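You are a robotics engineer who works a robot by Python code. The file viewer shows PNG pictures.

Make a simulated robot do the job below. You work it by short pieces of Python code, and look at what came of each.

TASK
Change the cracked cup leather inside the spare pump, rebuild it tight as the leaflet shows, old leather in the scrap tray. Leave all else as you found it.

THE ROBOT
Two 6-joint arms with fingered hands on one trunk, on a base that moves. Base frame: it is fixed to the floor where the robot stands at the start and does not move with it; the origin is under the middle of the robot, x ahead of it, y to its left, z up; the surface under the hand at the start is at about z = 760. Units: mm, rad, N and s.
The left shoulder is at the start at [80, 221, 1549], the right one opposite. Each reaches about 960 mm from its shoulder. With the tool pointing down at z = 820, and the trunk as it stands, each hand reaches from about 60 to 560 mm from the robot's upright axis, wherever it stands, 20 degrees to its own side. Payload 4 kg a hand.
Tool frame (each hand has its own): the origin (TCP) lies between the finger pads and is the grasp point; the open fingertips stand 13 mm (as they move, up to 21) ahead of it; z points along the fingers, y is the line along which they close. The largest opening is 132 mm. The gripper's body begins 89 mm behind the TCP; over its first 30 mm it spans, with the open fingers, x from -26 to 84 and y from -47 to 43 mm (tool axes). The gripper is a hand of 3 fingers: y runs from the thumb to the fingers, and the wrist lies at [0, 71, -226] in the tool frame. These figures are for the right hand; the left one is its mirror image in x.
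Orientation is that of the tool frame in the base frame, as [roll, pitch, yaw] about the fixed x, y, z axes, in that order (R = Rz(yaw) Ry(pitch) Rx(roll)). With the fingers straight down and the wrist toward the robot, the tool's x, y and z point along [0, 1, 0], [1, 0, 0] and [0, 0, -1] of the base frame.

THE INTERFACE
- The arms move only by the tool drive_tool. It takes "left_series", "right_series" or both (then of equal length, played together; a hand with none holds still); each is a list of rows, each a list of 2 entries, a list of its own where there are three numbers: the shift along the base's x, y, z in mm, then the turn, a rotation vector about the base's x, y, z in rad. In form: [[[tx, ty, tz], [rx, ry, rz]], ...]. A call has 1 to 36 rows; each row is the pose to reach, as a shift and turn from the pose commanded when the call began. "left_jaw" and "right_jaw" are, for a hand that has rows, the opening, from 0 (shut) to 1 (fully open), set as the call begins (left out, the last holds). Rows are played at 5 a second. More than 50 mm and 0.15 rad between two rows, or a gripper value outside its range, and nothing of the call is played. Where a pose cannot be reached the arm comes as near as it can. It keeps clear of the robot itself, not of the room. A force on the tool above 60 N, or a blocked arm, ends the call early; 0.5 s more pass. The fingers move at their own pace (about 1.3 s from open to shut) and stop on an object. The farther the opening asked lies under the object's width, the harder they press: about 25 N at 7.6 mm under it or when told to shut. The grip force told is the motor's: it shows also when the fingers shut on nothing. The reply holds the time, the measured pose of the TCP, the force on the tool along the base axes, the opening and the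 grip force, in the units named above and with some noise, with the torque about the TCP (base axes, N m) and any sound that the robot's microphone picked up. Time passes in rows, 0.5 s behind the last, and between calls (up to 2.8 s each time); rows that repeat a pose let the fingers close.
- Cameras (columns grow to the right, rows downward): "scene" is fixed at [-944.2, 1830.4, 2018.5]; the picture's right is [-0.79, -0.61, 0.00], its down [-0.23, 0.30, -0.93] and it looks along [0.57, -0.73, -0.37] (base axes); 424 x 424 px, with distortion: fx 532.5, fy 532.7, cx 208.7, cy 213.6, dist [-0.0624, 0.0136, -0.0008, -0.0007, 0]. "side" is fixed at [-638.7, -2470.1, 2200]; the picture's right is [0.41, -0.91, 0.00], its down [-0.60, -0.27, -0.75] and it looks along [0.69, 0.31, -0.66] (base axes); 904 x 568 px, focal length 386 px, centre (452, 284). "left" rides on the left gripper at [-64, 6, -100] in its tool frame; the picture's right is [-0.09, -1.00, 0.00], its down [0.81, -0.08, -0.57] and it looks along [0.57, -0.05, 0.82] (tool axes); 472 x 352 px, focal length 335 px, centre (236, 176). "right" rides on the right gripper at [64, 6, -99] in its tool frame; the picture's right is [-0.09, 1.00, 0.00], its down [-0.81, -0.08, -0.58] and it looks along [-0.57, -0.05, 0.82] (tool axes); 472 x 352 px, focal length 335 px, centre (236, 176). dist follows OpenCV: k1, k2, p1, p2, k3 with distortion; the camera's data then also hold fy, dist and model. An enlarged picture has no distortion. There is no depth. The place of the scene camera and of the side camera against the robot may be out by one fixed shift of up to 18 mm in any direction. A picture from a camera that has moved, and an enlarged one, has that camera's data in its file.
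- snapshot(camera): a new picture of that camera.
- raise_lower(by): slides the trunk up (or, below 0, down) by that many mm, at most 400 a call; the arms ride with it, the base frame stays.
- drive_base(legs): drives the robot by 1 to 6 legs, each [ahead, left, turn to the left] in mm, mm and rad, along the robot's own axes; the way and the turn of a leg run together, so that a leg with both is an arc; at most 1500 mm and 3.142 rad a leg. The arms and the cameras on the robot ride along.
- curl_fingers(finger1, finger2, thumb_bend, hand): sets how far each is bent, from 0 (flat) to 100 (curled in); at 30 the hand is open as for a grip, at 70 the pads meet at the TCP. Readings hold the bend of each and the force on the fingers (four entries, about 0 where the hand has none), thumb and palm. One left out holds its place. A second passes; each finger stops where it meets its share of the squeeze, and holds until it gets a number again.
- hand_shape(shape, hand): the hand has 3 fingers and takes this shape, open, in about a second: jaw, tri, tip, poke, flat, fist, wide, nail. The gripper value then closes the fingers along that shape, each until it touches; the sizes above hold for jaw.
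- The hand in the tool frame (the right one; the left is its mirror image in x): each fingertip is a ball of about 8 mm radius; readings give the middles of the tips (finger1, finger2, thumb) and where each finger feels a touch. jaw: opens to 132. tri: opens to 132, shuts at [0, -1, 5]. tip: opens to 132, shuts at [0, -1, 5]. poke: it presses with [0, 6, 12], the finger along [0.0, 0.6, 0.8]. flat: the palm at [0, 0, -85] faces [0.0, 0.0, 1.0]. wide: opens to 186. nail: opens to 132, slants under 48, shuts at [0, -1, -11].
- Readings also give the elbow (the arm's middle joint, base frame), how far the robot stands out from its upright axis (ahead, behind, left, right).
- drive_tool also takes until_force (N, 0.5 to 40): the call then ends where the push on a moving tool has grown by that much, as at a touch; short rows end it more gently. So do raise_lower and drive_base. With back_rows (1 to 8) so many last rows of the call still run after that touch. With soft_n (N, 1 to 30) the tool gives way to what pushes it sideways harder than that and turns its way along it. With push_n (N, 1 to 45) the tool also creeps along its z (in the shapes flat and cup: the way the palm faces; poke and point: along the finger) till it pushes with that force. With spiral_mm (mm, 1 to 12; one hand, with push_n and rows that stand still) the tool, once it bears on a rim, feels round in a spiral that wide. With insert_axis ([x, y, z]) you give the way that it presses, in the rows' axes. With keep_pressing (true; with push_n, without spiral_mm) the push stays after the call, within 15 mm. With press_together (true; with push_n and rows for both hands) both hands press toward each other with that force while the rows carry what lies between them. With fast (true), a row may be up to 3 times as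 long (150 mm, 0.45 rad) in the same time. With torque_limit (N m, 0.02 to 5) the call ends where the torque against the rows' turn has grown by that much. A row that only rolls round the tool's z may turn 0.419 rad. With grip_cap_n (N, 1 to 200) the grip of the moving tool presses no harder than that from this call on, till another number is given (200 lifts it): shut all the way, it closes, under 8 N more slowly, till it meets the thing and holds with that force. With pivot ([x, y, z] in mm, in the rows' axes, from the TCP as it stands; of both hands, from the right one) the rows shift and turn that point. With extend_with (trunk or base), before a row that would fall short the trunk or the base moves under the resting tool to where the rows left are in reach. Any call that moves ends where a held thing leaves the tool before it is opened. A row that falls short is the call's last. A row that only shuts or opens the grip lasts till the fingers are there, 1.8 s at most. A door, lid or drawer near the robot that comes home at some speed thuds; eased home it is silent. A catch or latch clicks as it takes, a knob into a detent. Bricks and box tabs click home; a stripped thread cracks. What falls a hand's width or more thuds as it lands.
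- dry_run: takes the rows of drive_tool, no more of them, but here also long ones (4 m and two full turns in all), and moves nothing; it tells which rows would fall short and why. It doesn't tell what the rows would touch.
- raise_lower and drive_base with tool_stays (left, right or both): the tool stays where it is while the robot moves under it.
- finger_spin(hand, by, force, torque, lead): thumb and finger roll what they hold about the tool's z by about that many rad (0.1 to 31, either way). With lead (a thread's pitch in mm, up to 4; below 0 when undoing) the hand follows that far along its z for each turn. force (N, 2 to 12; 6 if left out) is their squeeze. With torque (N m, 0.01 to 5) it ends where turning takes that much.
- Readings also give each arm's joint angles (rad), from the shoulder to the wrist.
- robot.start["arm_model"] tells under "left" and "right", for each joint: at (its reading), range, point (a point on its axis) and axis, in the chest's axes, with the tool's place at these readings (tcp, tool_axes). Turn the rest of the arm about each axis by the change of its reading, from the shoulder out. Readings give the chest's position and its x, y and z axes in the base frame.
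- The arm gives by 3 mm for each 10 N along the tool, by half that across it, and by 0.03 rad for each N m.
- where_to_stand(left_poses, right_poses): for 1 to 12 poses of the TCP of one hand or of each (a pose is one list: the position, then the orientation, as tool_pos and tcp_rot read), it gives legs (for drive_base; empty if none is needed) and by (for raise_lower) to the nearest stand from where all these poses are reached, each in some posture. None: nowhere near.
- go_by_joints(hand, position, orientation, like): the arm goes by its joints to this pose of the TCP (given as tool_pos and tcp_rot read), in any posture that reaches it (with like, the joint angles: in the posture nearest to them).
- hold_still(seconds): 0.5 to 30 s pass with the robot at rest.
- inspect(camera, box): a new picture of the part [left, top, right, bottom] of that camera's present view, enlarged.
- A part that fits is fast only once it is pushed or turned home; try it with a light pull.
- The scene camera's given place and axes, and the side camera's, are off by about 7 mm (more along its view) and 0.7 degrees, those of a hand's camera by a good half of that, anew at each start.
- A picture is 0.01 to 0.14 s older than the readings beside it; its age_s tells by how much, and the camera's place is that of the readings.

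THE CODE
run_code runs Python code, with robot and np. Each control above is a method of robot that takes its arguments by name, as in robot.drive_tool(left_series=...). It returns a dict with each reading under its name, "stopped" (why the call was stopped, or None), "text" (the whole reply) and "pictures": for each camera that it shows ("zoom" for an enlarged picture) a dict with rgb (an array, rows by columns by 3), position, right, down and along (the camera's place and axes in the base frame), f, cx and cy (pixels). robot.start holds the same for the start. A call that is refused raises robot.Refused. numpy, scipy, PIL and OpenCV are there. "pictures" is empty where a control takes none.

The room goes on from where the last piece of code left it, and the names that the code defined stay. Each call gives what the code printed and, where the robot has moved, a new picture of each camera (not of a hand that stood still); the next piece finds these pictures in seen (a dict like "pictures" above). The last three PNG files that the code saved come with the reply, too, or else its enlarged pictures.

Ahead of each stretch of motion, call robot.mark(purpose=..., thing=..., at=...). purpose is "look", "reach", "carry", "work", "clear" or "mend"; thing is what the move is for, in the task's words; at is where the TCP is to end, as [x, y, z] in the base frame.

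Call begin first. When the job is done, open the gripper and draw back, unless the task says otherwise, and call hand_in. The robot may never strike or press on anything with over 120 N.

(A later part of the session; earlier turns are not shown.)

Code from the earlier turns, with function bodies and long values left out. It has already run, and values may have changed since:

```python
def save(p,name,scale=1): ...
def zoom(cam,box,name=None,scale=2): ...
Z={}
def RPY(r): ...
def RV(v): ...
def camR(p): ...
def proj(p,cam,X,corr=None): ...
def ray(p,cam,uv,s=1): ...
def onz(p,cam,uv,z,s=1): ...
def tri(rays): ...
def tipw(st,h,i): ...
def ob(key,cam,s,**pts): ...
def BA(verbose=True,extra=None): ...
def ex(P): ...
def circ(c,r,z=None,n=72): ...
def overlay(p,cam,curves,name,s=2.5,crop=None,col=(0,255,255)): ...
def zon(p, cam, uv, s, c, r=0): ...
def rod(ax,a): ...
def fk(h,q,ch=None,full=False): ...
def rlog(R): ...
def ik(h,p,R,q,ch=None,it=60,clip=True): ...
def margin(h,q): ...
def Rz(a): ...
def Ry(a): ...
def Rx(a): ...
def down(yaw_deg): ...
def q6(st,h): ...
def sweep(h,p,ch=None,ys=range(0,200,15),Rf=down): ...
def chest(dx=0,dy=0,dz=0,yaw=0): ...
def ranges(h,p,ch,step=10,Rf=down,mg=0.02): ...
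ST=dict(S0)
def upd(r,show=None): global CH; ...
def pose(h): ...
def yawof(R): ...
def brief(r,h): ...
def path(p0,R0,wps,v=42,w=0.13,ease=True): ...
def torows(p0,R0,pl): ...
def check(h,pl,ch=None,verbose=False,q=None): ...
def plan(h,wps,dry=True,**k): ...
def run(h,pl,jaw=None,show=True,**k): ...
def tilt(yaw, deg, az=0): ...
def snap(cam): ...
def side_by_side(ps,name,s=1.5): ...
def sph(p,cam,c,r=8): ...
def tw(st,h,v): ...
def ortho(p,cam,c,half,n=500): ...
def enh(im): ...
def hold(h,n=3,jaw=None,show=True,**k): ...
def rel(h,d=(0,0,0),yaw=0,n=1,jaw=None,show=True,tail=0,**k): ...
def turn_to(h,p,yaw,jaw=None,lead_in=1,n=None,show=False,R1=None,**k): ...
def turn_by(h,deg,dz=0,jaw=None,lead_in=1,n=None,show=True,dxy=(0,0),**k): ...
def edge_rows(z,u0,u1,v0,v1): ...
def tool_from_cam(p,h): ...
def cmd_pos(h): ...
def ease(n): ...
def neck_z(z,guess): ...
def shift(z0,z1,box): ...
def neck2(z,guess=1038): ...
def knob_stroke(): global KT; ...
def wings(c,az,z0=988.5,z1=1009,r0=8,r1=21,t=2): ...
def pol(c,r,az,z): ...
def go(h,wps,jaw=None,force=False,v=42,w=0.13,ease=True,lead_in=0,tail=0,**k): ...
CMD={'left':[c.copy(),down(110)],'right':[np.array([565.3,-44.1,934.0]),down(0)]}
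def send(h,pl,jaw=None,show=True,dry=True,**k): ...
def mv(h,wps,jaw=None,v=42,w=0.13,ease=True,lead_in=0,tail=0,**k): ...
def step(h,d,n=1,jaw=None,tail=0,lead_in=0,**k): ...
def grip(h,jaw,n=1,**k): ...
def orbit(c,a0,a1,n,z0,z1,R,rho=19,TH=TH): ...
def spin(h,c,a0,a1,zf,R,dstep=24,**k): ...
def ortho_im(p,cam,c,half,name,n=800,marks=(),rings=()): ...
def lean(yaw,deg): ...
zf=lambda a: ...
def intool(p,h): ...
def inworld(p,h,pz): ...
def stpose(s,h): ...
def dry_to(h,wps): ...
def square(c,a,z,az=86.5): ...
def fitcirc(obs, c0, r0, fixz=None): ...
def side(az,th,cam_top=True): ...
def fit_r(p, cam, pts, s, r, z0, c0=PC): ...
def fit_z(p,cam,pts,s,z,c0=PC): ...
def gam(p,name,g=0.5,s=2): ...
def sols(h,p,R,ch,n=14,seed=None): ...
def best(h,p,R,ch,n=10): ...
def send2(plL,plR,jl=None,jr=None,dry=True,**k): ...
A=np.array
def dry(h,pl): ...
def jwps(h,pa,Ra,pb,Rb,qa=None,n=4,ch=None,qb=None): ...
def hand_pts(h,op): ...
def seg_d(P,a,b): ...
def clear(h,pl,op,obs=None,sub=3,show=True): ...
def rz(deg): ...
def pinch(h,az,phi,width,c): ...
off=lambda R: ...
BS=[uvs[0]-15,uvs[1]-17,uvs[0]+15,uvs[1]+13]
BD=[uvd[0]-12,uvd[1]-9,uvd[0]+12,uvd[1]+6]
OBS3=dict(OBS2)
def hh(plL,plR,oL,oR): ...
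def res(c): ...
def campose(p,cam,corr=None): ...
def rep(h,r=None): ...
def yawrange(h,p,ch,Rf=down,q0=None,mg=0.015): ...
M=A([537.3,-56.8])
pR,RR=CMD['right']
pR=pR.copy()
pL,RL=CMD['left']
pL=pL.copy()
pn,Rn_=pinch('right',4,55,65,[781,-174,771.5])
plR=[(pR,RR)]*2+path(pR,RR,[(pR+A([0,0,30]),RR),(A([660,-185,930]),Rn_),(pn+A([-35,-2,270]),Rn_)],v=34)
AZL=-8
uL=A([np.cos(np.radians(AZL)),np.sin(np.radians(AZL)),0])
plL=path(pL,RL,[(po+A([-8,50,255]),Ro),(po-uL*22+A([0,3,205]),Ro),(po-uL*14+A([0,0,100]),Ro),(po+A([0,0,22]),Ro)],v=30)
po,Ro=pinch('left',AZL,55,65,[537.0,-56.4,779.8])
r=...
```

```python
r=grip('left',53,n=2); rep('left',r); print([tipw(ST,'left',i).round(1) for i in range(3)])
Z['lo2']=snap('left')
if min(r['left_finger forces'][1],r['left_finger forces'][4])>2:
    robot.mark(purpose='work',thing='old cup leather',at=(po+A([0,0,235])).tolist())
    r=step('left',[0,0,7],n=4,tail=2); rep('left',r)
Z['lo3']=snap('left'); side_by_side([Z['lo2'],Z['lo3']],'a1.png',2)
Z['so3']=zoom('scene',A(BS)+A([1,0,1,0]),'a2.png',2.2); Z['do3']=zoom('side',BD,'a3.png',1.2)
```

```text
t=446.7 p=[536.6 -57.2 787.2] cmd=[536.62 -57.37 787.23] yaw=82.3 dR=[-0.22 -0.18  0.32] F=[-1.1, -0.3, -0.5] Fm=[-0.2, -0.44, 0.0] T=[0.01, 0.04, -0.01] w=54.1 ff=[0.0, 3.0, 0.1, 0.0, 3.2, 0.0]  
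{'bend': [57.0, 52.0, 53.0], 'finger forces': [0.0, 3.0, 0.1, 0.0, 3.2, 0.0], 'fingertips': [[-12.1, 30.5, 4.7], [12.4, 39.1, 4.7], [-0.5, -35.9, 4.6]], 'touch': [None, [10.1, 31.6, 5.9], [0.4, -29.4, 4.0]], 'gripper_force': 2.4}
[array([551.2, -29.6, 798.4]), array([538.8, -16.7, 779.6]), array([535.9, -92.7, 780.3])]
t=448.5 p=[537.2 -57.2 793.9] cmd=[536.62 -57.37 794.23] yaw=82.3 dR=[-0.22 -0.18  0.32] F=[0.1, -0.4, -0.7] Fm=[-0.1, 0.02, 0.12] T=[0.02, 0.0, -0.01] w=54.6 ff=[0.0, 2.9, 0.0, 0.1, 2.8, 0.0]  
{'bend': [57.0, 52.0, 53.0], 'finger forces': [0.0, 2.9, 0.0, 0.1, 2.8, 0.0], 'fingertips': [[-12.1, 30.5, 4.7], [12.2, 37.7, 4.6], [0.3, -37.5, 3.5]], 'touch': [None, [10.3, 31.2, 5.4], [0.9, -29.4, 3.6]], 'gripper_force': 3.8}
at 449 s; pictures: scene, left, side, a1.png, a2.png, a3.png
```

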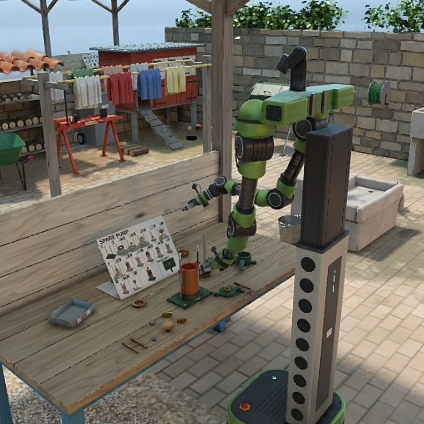

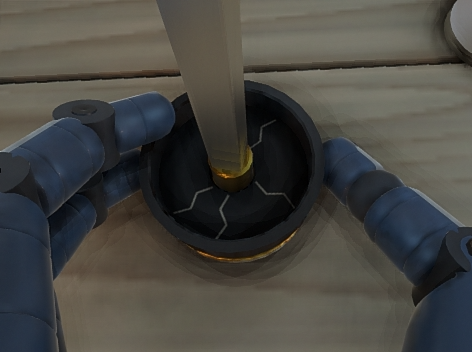

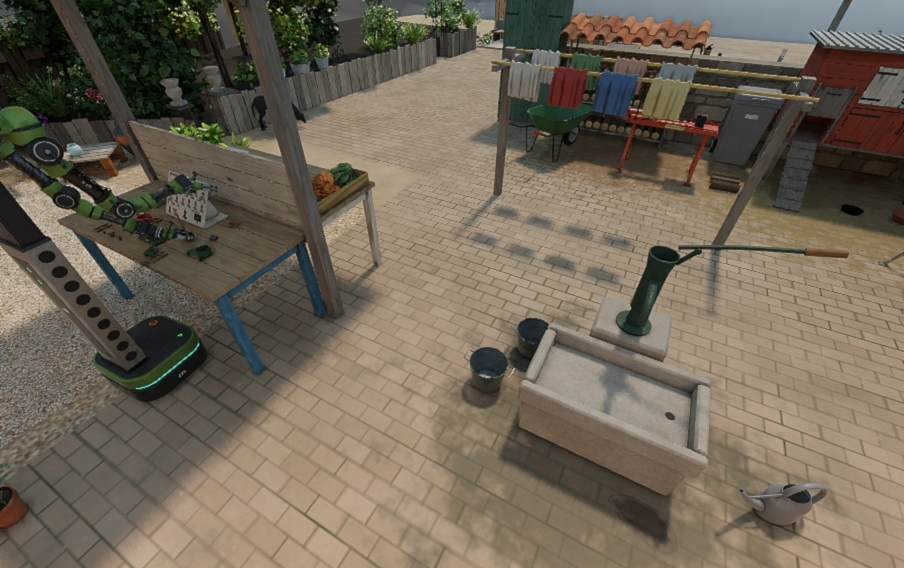

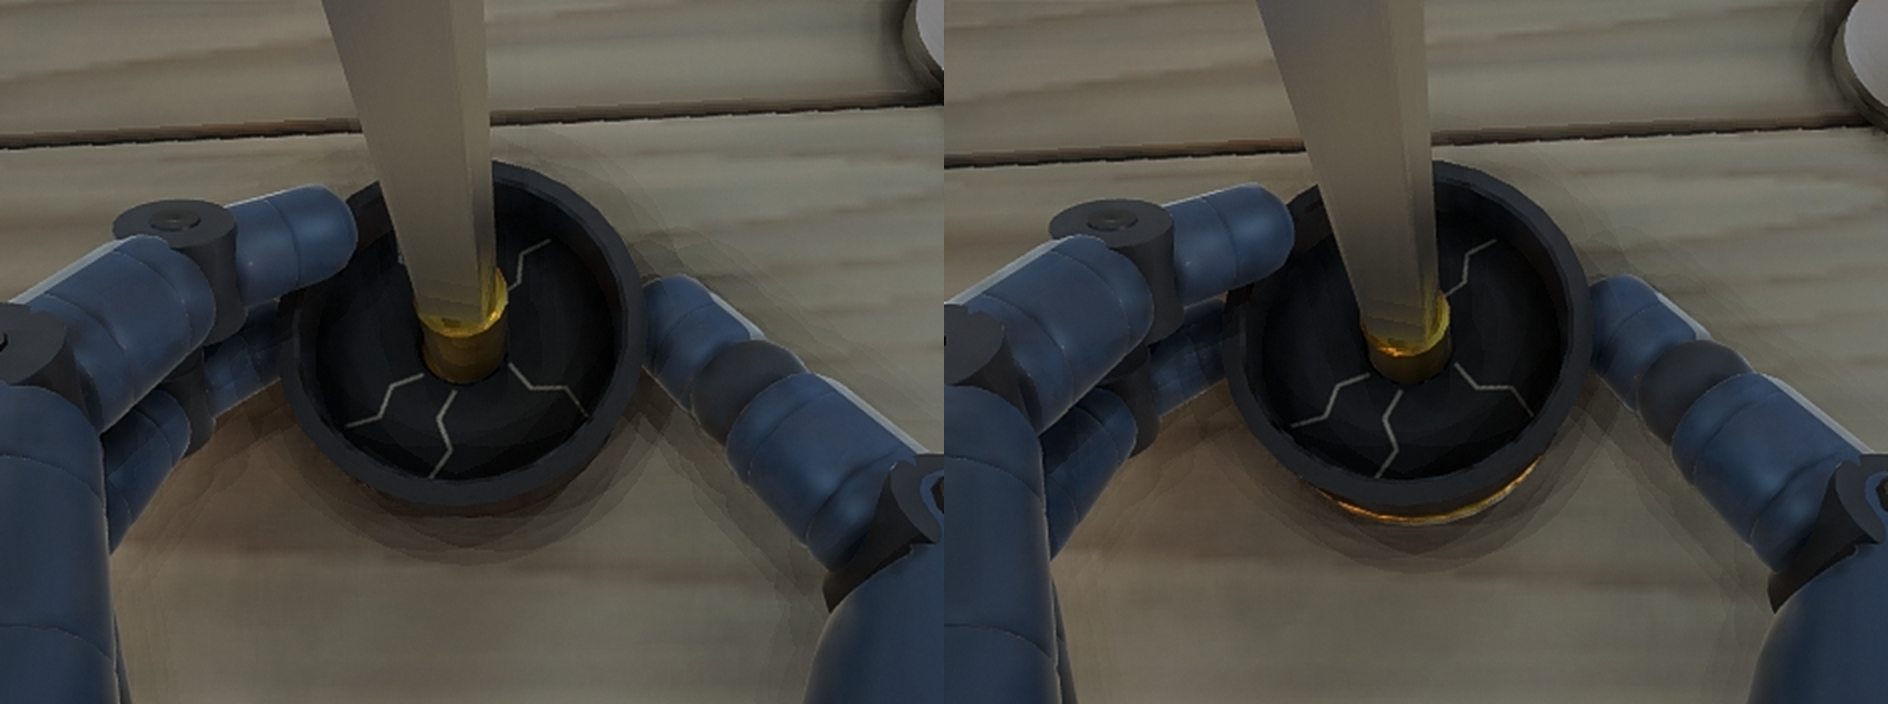

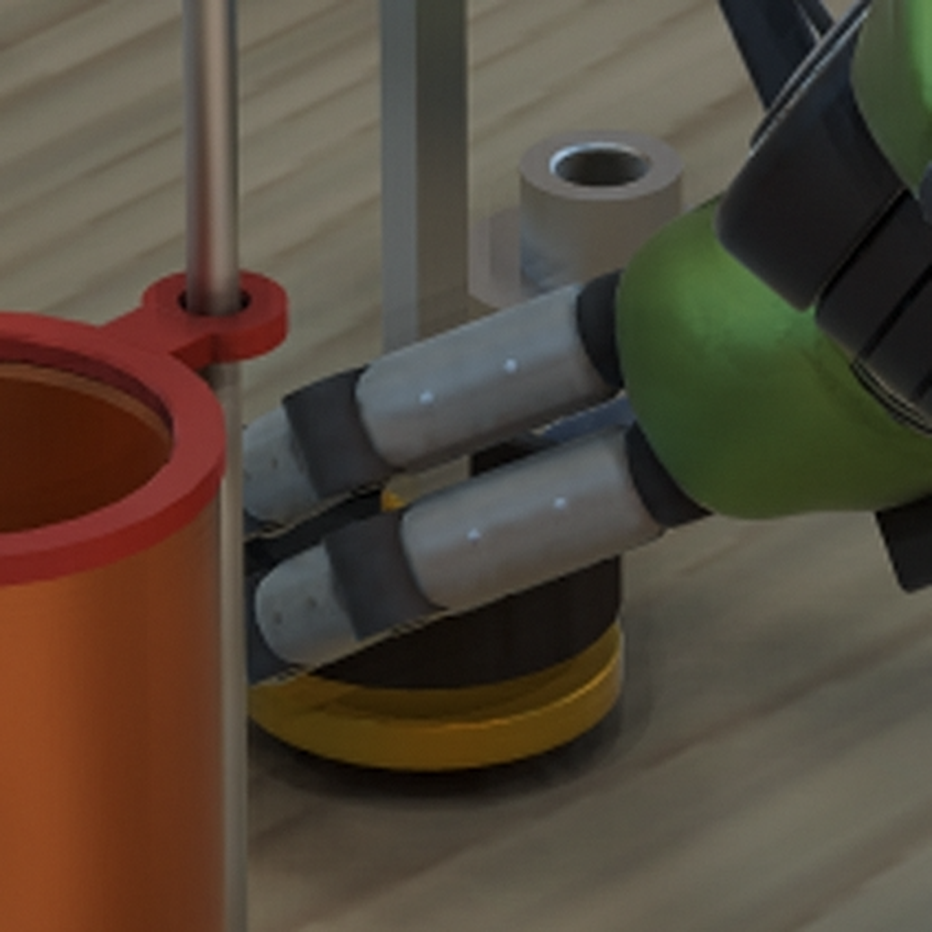

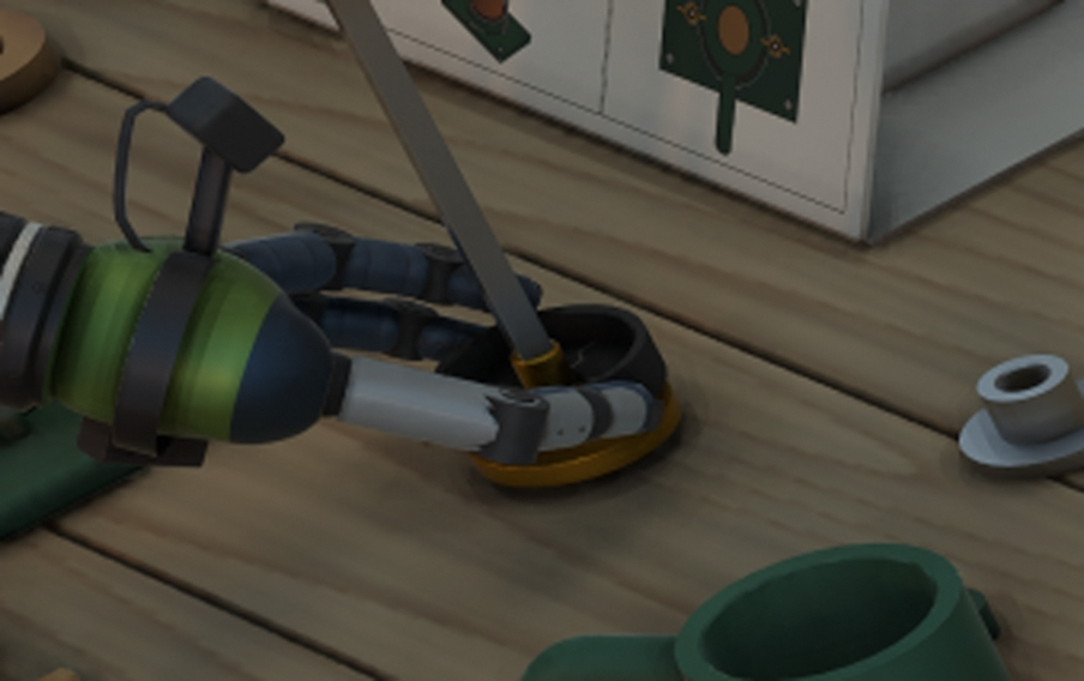

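```python
pL,RL=CMD['left']; pL=pL.copy()
TRAY=A([776,603.]); pt,Rt=pinch('left',22,55,65,[*TRAY,772])
up=path(pL,RL,[(pL+A([0,-0.8,40]),RL),(pL+A([0,-0.8,230]),RL)],v=22)
top_=up[-1][0]
plL=up[:-1]+path(up[-2][0],RL,[(top_+A([2,8,10]),RL),(A([585,110,1050]),rz(10)@RL),(A([670,390,1062]),rz(22)@RL),(pt+A([-14,-6,285]),Rt)],v=45)
print(len(plL)); qs=check('left',plL); clear('left',plL[12:],55,OBS3)
q,e=ik('left',pt,Rt,qs[-1],chest(dz=-230),clip=False); print(q,e)
robot.mark(purpose='carry',thing='old cup leather',at=pt.tolist())
r=send2(plL,[tuple(CMD['right'])],jr=82); rep('left',r)
Z['lo4']=snap('left'); Z['rn1']=snap('right'); side_by_side([Z['lo4'],Z['rn1']],'a1.png',2)
Z['so4']=zoom('scene',BS,'a2.png',2.2)
```

```text
30
rows 30 worst margin 0.623 end q [ 0.62  0.72  0.7   1.01 -0.99  0.5 ]
{'TL': (95.5, 7), 'TR': (79.8, 3), 'barrel': (132.3, 4), 'rod': (28.9, 1), 'head': (272.7, 0)} zmin 1012.4
[ 0.62  1.04 -0.1   1.33 -0.77 -0.03] 0.07421225372296024
left t=456.0 p=[ 762.6  595.  1068. ] cmd=[ 762.15  595.97 1064.43] dR=[-0.06  0.21  0.19] F=[0.3, -0.4, -0.9] w=54.0 ff=[0.0, 3.5, 0.0, 0.1, 3.5, 0.0]
right t=456.0 p=[ 743.4 -174.  1049.6] cmd=[ 745.69 -175.   1048.93] dR=[ 0.26  0.   -0.05] F=[0.1, -0.7, 0.4] w=83.5 ff=[0.0, 0.1, 0.0, 0.1, 0.0, 0.0]
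{'bend': [57.0, 52.0, 53.0], 'finger forces': [0.0, 3.5, 0.0, 0.1, 3.5, 0.0], 'fingertips': [[-12.1, 30.5, 4.7], [12.2, 37.7, 4.6], [-0.3, -35.6, 4.1]], 'touch': [None, [9.6, 31.8, 4.6], [0.8, -29.9, 3.6]], 'gripper_force': 2.9}
at 456 s; pictures: scene, right, left, side, a1.png, a2.png
```

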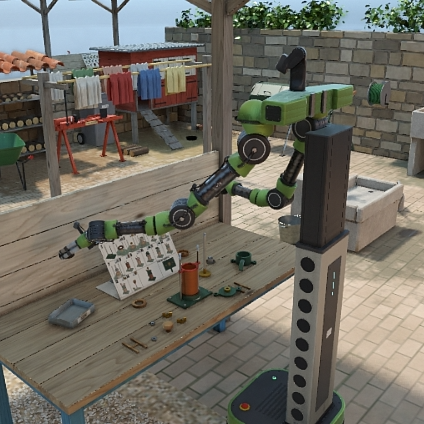

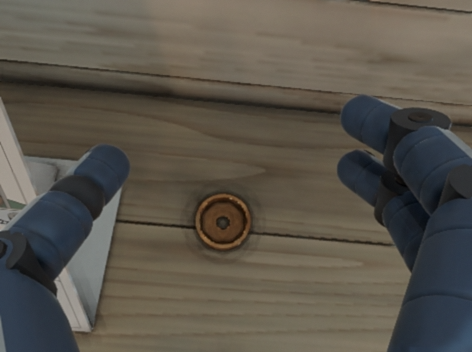

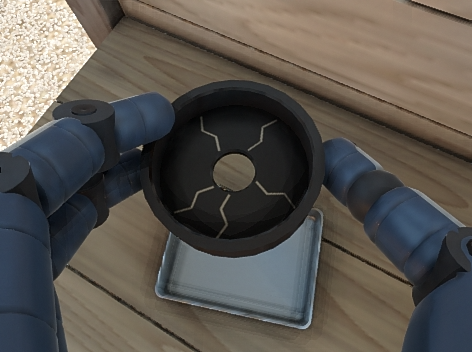

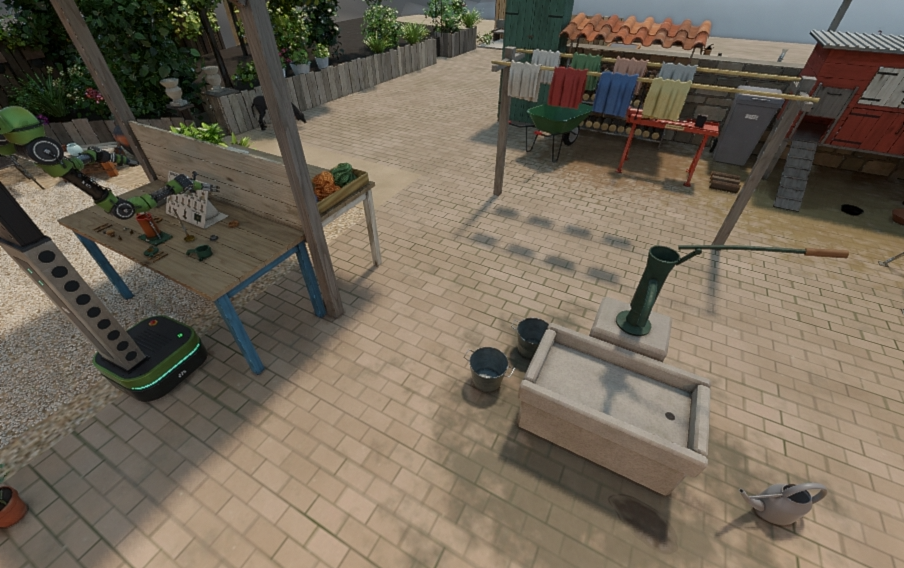

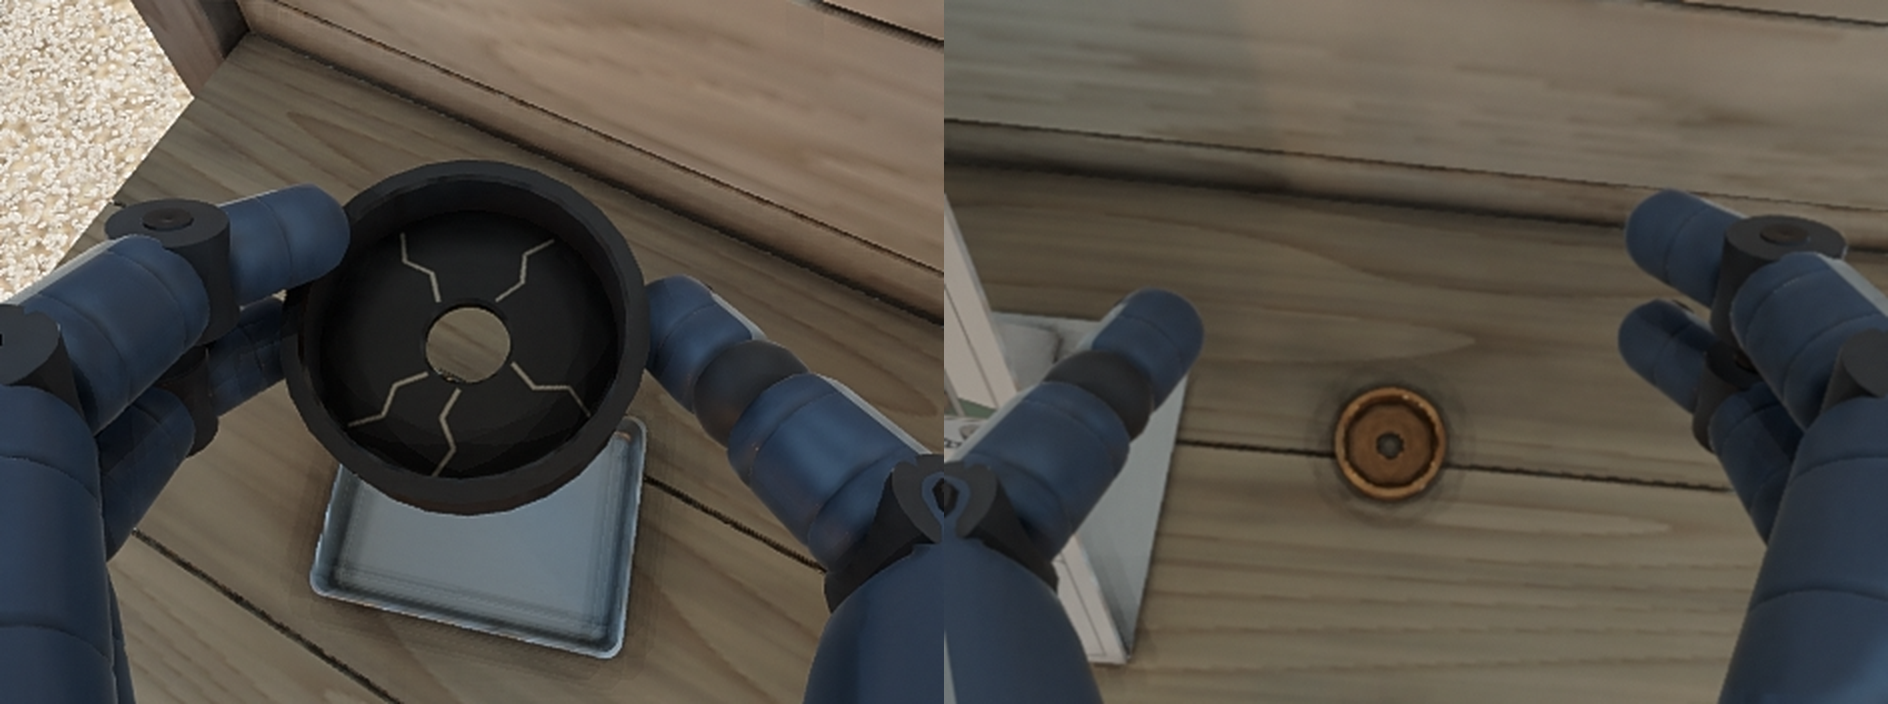

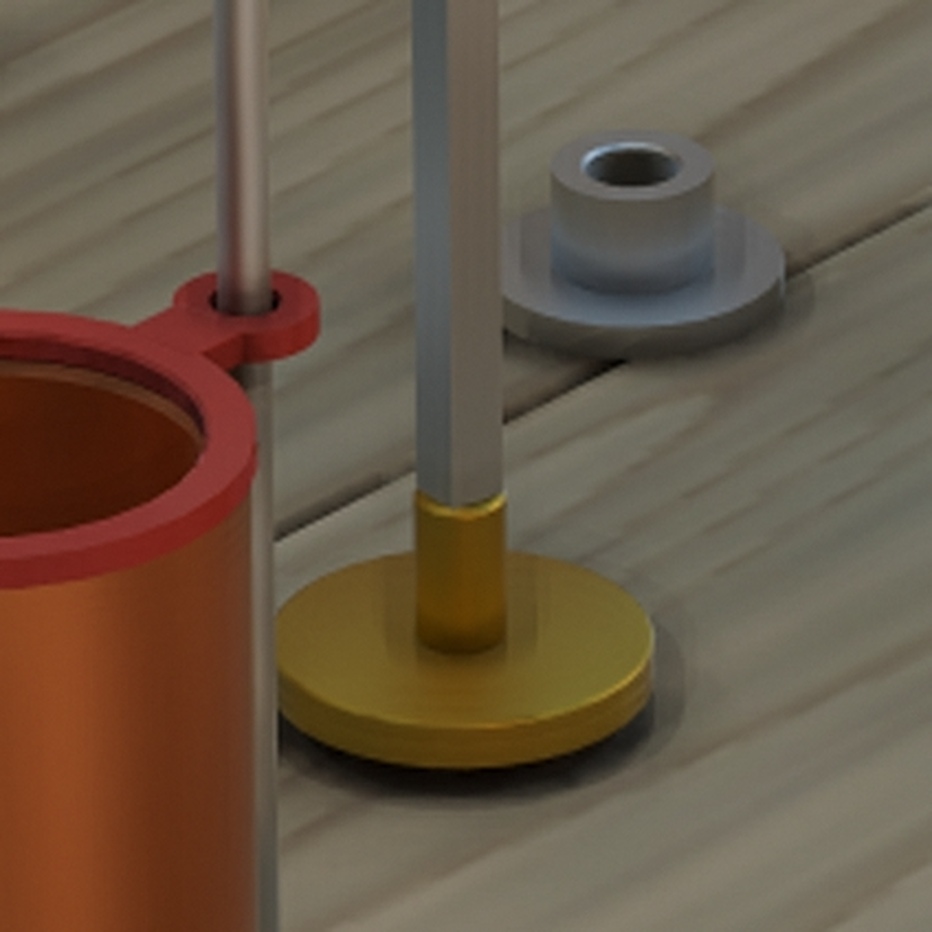

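```python
for uv in ((311,590),(620,660),(645,420)): print(onz(Z['lo4'],'left',uv,790,2))
print('new leather',onz(Z['rn1'],'right',(1391-944,443),775,2),'plate edge',onz(Z['rn1'],'right',(1180-944,450),760,2),onz(Z['rn1'],'right',(1130-944,660),760,2))
qL=q6(ST,'left')
for c,az in (((776,603),22),((770,600),26),((765,598),26)):
    p_,R_=pinch('left',az,55,65,[*c,772])
    for dz in (-240,-255,-270):
        q,e=ik('left',p_,R_,qL,chest(dz=dz),clip=False); print(c,az,dz,q,round(e,4))
pn,Rn_=pinch('right',4,55,65,[781,-174,771.5])
print(ik('right',pn,Rn_,q6(ST,'right'),chest(dz=-255),clip=False))
```

```text
[676.66 672.72 790.  ]
[717.47 508.38 790.  ]
[842.53 541.91 790.  ]
new leather [ 779.93 -176.48  775.  ] plate edge [775.48 -50.6  760.  ] [660.73 -39.3  760.  ]
(776, 603) 22 -240 [ 0.62  1.02 -0.02  1.3  -0.79  0.03] 0.0586
(776, 603) 22 -255 [ 0.62  0.89  0.29  1.16 -0.87  0.24] 0.0562
(776, 603) 22 -270 [ 0.62  0.88  0.35  1.13 -0.9   0.3 ] 0.0
(770, 600) 26 -240 [ 0.6   0.95  0.11  1.28 -0.76  0.12] 0.0153
(770, 600) 26 -255 [ 0.6   0.8   0.44  1.11 -0.83  0.37] 0.0001
(770, 600) 26 -270 [ 0.6   0.75  0.59  1.04 -0.88  0.48] 0.0
(765, 598) 26 -240 [ 0.6   0.84  0.33  1.18 -0.8   0.27] 0.0001
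(765, 598) 26 -255 [ 0.6   0.76  0.53  1.08 -0.85  0.42] 0.0
(765, 598) 26 -270 [ 0.6   0.72  0.65  1.02 -0.89  0.51] 0.0002
(array([ 0.03,  0.4 ,  1.15,  0.9 , -0.95,  0.72]), np.float64(1.4414258693382908e-07))
at 456 s; pictures: none, as the robot has not moved
```

```python
pt,Rt=pinch('left',24,55,65,[768,603,772])
robot.mark(purpose='carry',thing='old cup leather',at=pt.tolist())
r=upd(robot.raise_lower(by=-258)); print(r['stopped'],r['chest position'],r['left_tool_pos'],r['right_tool_pos'],r['trunk travel left (down, up)'])
for h in('left','right'): CMD[h]=[cmd_pos(h),CMD[h][1]]; print(CMD[h][0],np.degrees(rlog(pose(h)[1]@CMD[h][1].T)))
Z['lo5']=snap('left'); Z['rn2']=snap('right'); side_by_side([Z['lo5'],Z['rn2']],'a1.png',2)
uv=proj(snap('scene'),'scene',A([765,603,780])); BT=[uv[0]-26,uv[1]-30,uv[0]+26,uv[1]+22]; Z['st1']=zoom('scene',BT,'a2.png',2.2)
uv=proj(snap('side'),'side',A([770,-175,775])); BN=[uv[0]-14,uv[1]-10,uv[0]+10,uv[1]+5]; Z['dn1']=zoom('side',BN,'a3.png',1.2)
```

```text
None [3.9, 2.2, 1292.1] [762.2, 595.4, 809.7] [742.5, -175.2, 791.5] [-544.0, 296.0]
[762.08 595.58 809.04] [-0.15  0.14  0.23]
[ 742.37 -174.79  791.04] [ 0.13  0.09 -0.08]
at 459 s; pictures: scene, right, left, side, a1.png, a2.png, a3.png
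```

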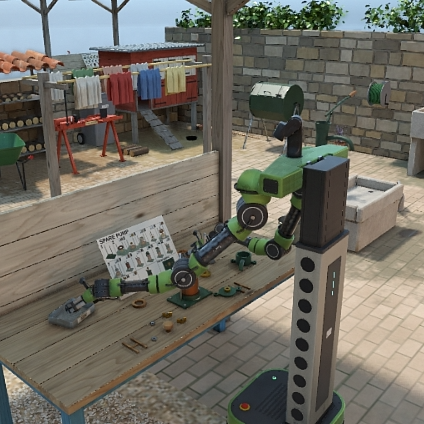

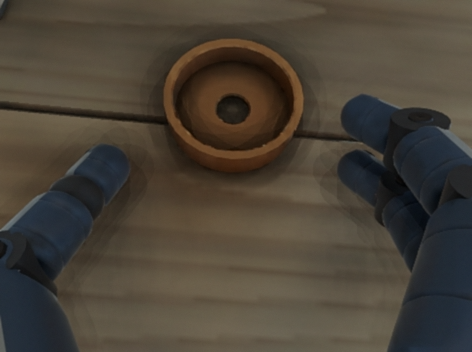

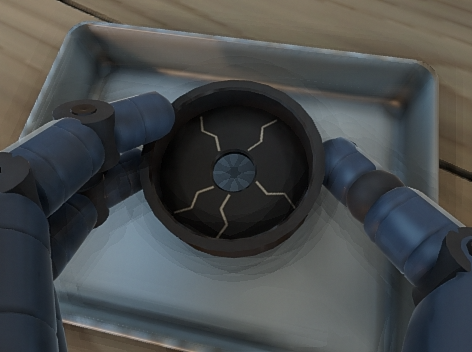

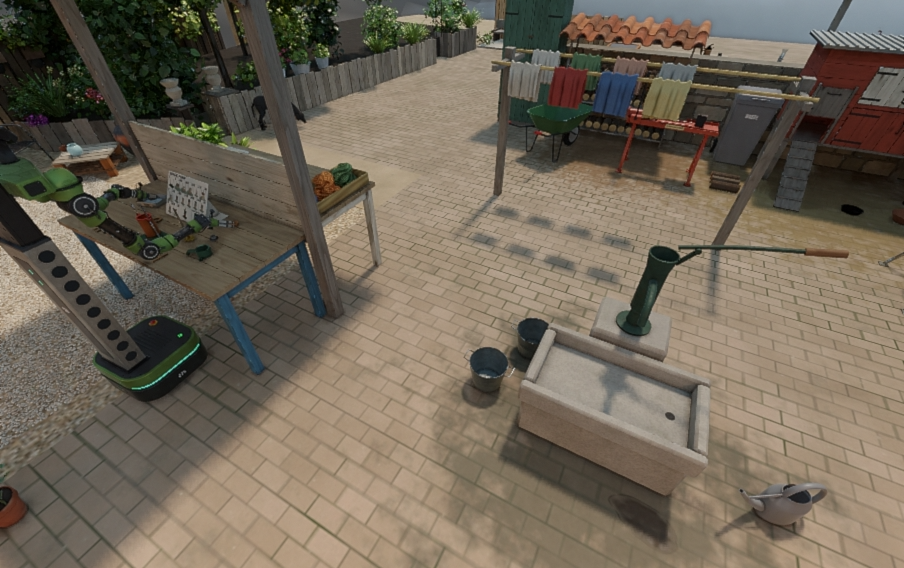

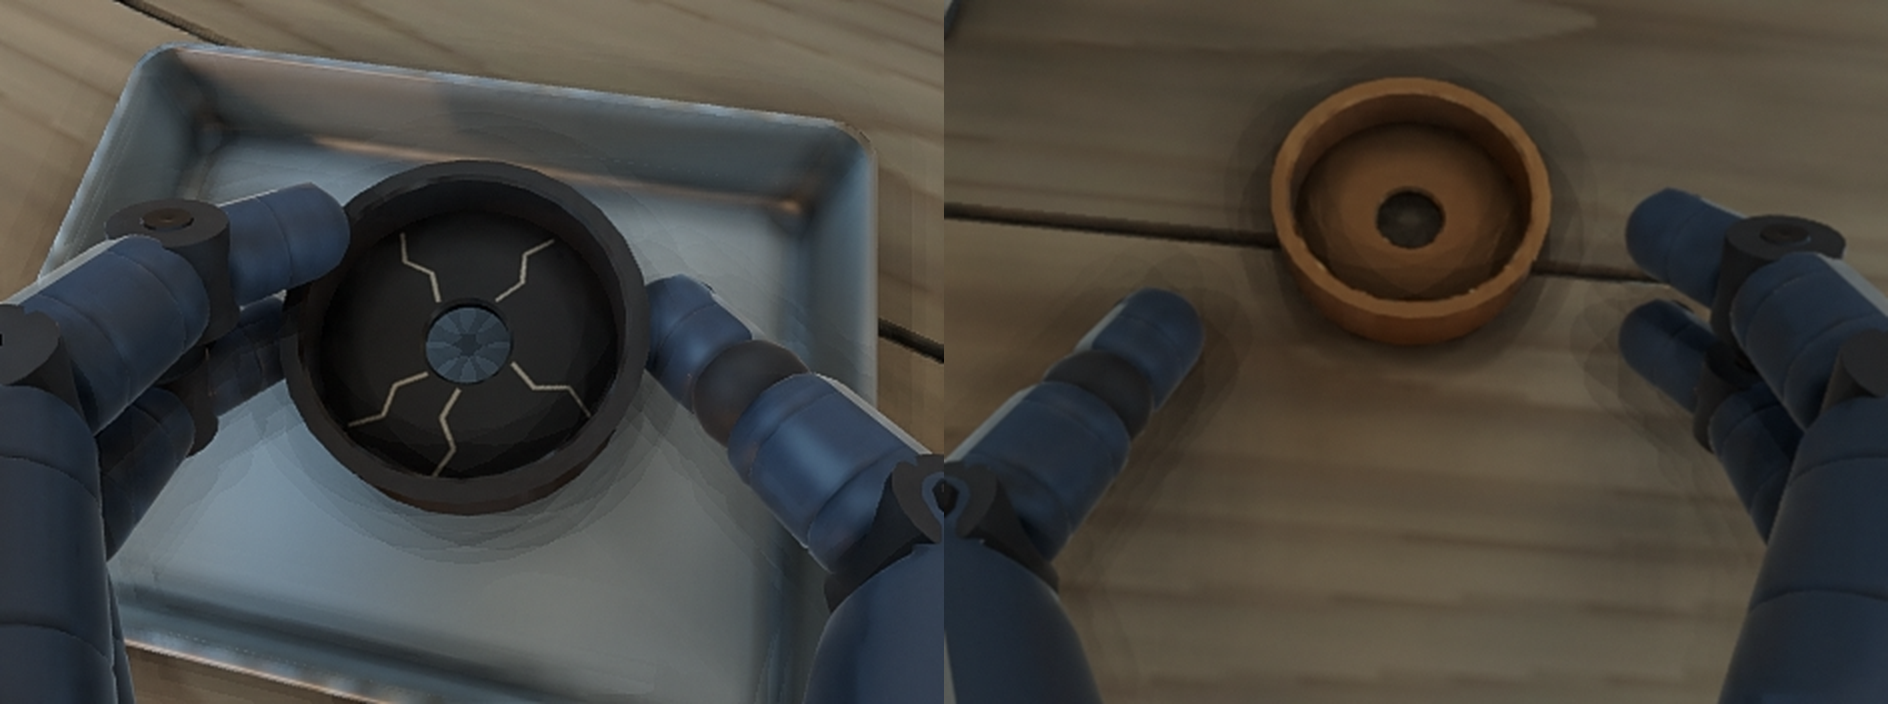

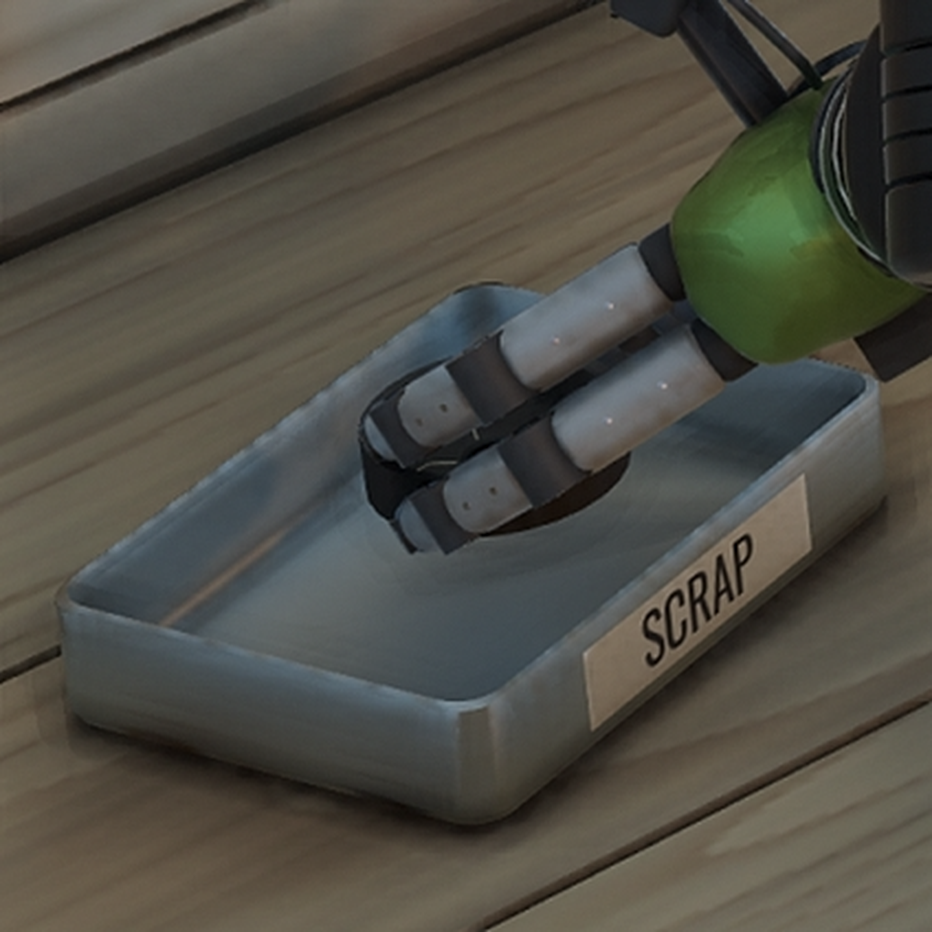

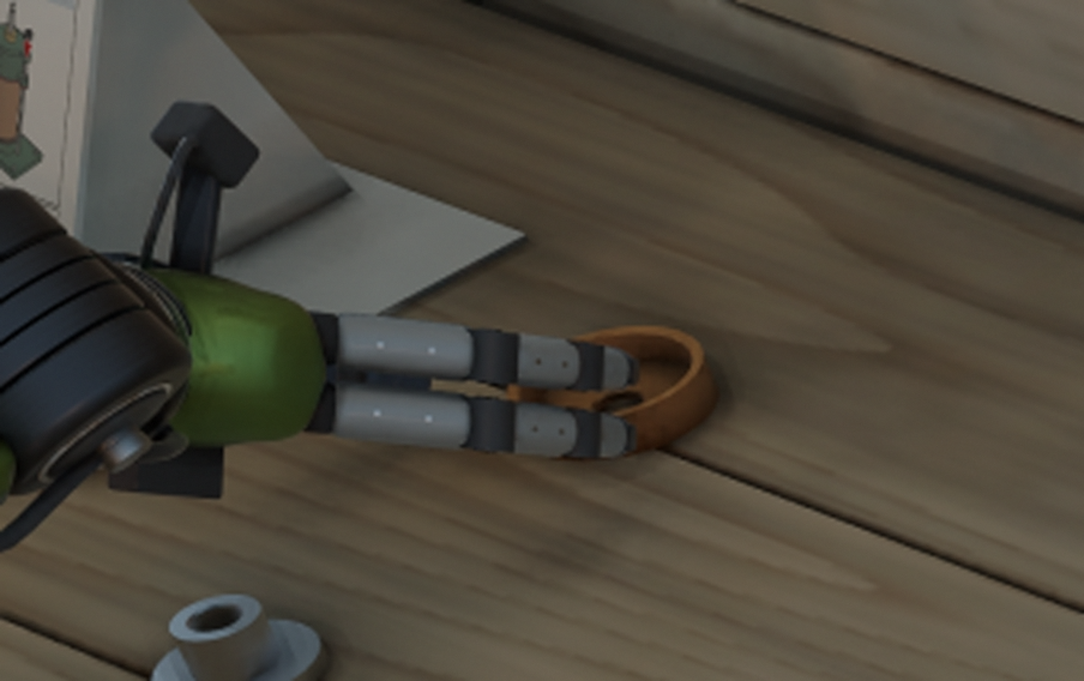

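```python
rim=[(1272-944,197),(1300-944,130),(1411-944,78),(1520-944,125),(1551-944,197),(1520-944,272),(1410-944,318),(1303-944,272)]
print(fit_z(Z['rn2'],'right',rim,2,775.2,c0=[780,-175]),fit_r(Z['rn2'],'right',rim,2,32.4,775,c0=[780,-175]))
c_=fit_z(inworld(Z['rn2'],'right',CMD['right']),'right',rim,2,775.0,c0=[780,-175])[0]; print(c_)
pn,Rn_=pinch('right',4,55,65,[c_[0],c_[1],771.3])
pR,RR=CMD['right']; pL,RL=CMD['left']
plR=path(pR,RR,[(pn+A([-6,0,5]),Rn_),(pn,Rn_)],v=5.5)
plL=path(pL,RL,[(pt+A([0,0,12]),Rt),(pt+A([0,0,-2]),Rt)],v=4)
print(len(plR),len(plL))
r=send2(plL,plR,until_force=2.5); rep('left',r); rep('right',r)
print([tipw(ST,'right',i).round(1) for i in range(3)],[tipw(ST,'left',i).round(1) for i in range(3)])
Z['lo6']=snap('left'); Z['rn3']=snap('right'); side_by_side([Z['lo6'],Z['rn3']],'a1.png',2)
Z['st2']=zoom('scene',BT,'a2.png',2.2); Z['dn2']=zoom('side',BN,'a3.png',1.2)
```

```text
(array([ 782.8, -176. ,   32. ]), array([ 0.28, -0.95,  0.29,  0.36,  0.1 , -0.72,  0.12,  0.52])) (array([ 783.8, -176.1,  773.7]), array([ 0.28, -0.97,  0.28,  0.35,  0.09, -0.73,  0.11,  0.51]))
[ 782.1 -175.9   31.5]
10 11
left t=462.3 p=[768.1 601.2 781.5] cmd=[768.12 602.   782.12] dR=[0. 0. 0.] F=[-0.1, -0.1, 0.3] w=54.0 ff=[0.0, 3.7, 0.0, 0.0, 4.5, 0.0]
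right t=462.3 p=[ 781.1 -174.1  779.3] cmd=[ 780.88 -175.08  779.67] dR=[0. 0. 0.] F=[-0.1, -0.8, -0.8] w=83.3 ff=[0.0, 0.1, 0.1, 0.0, 0.1, 0.0]
["stopped in row 11 (left hand): the force on the tool changed by as much as was asked; the commanded pose now lies on the row's line, as far along as the tool got"]
{'bend': [57.0, 52.0, 53.0], 'finger forces': [0.0, 3.7, 0.0, 0.0, 4.5, 0.0], 'fingertips': [[-12.1, 30.5, 4.7], [12.2, 37.7, 4.6], [-0.3, -35.6, 4.1]], 'touch': [None, [10.4, 31.6, 5.1], [2.1, -30.5, 5.0]], 'gripper_force': 3.0}
{'bend': [45.0, 45.0, 45.0], 'finger forces': [0.0, 0.1, 0.1, 0.0, 0.1, 0.0], 'fingertips': [[12.3, 49.0, 6.4], [-12.7, 48.7, 5.6], [0.4, -50.6, 5.6]], 'touch': None, 'gripper_force': 0.0}
[array([ 796.7, -220.9,  792.2]), array([ 781.8, -224.2,  772.3]), array([ 782.5, -124.1,  769.7])] [array([766.1, 632.4, 792.6]), array([749.3, 635.5, 773.9]), array([785.5, 570.6, 774.7])]
at 462 s; pictures: scene, right, left, side, a1.png, a2.png, a3.png
```

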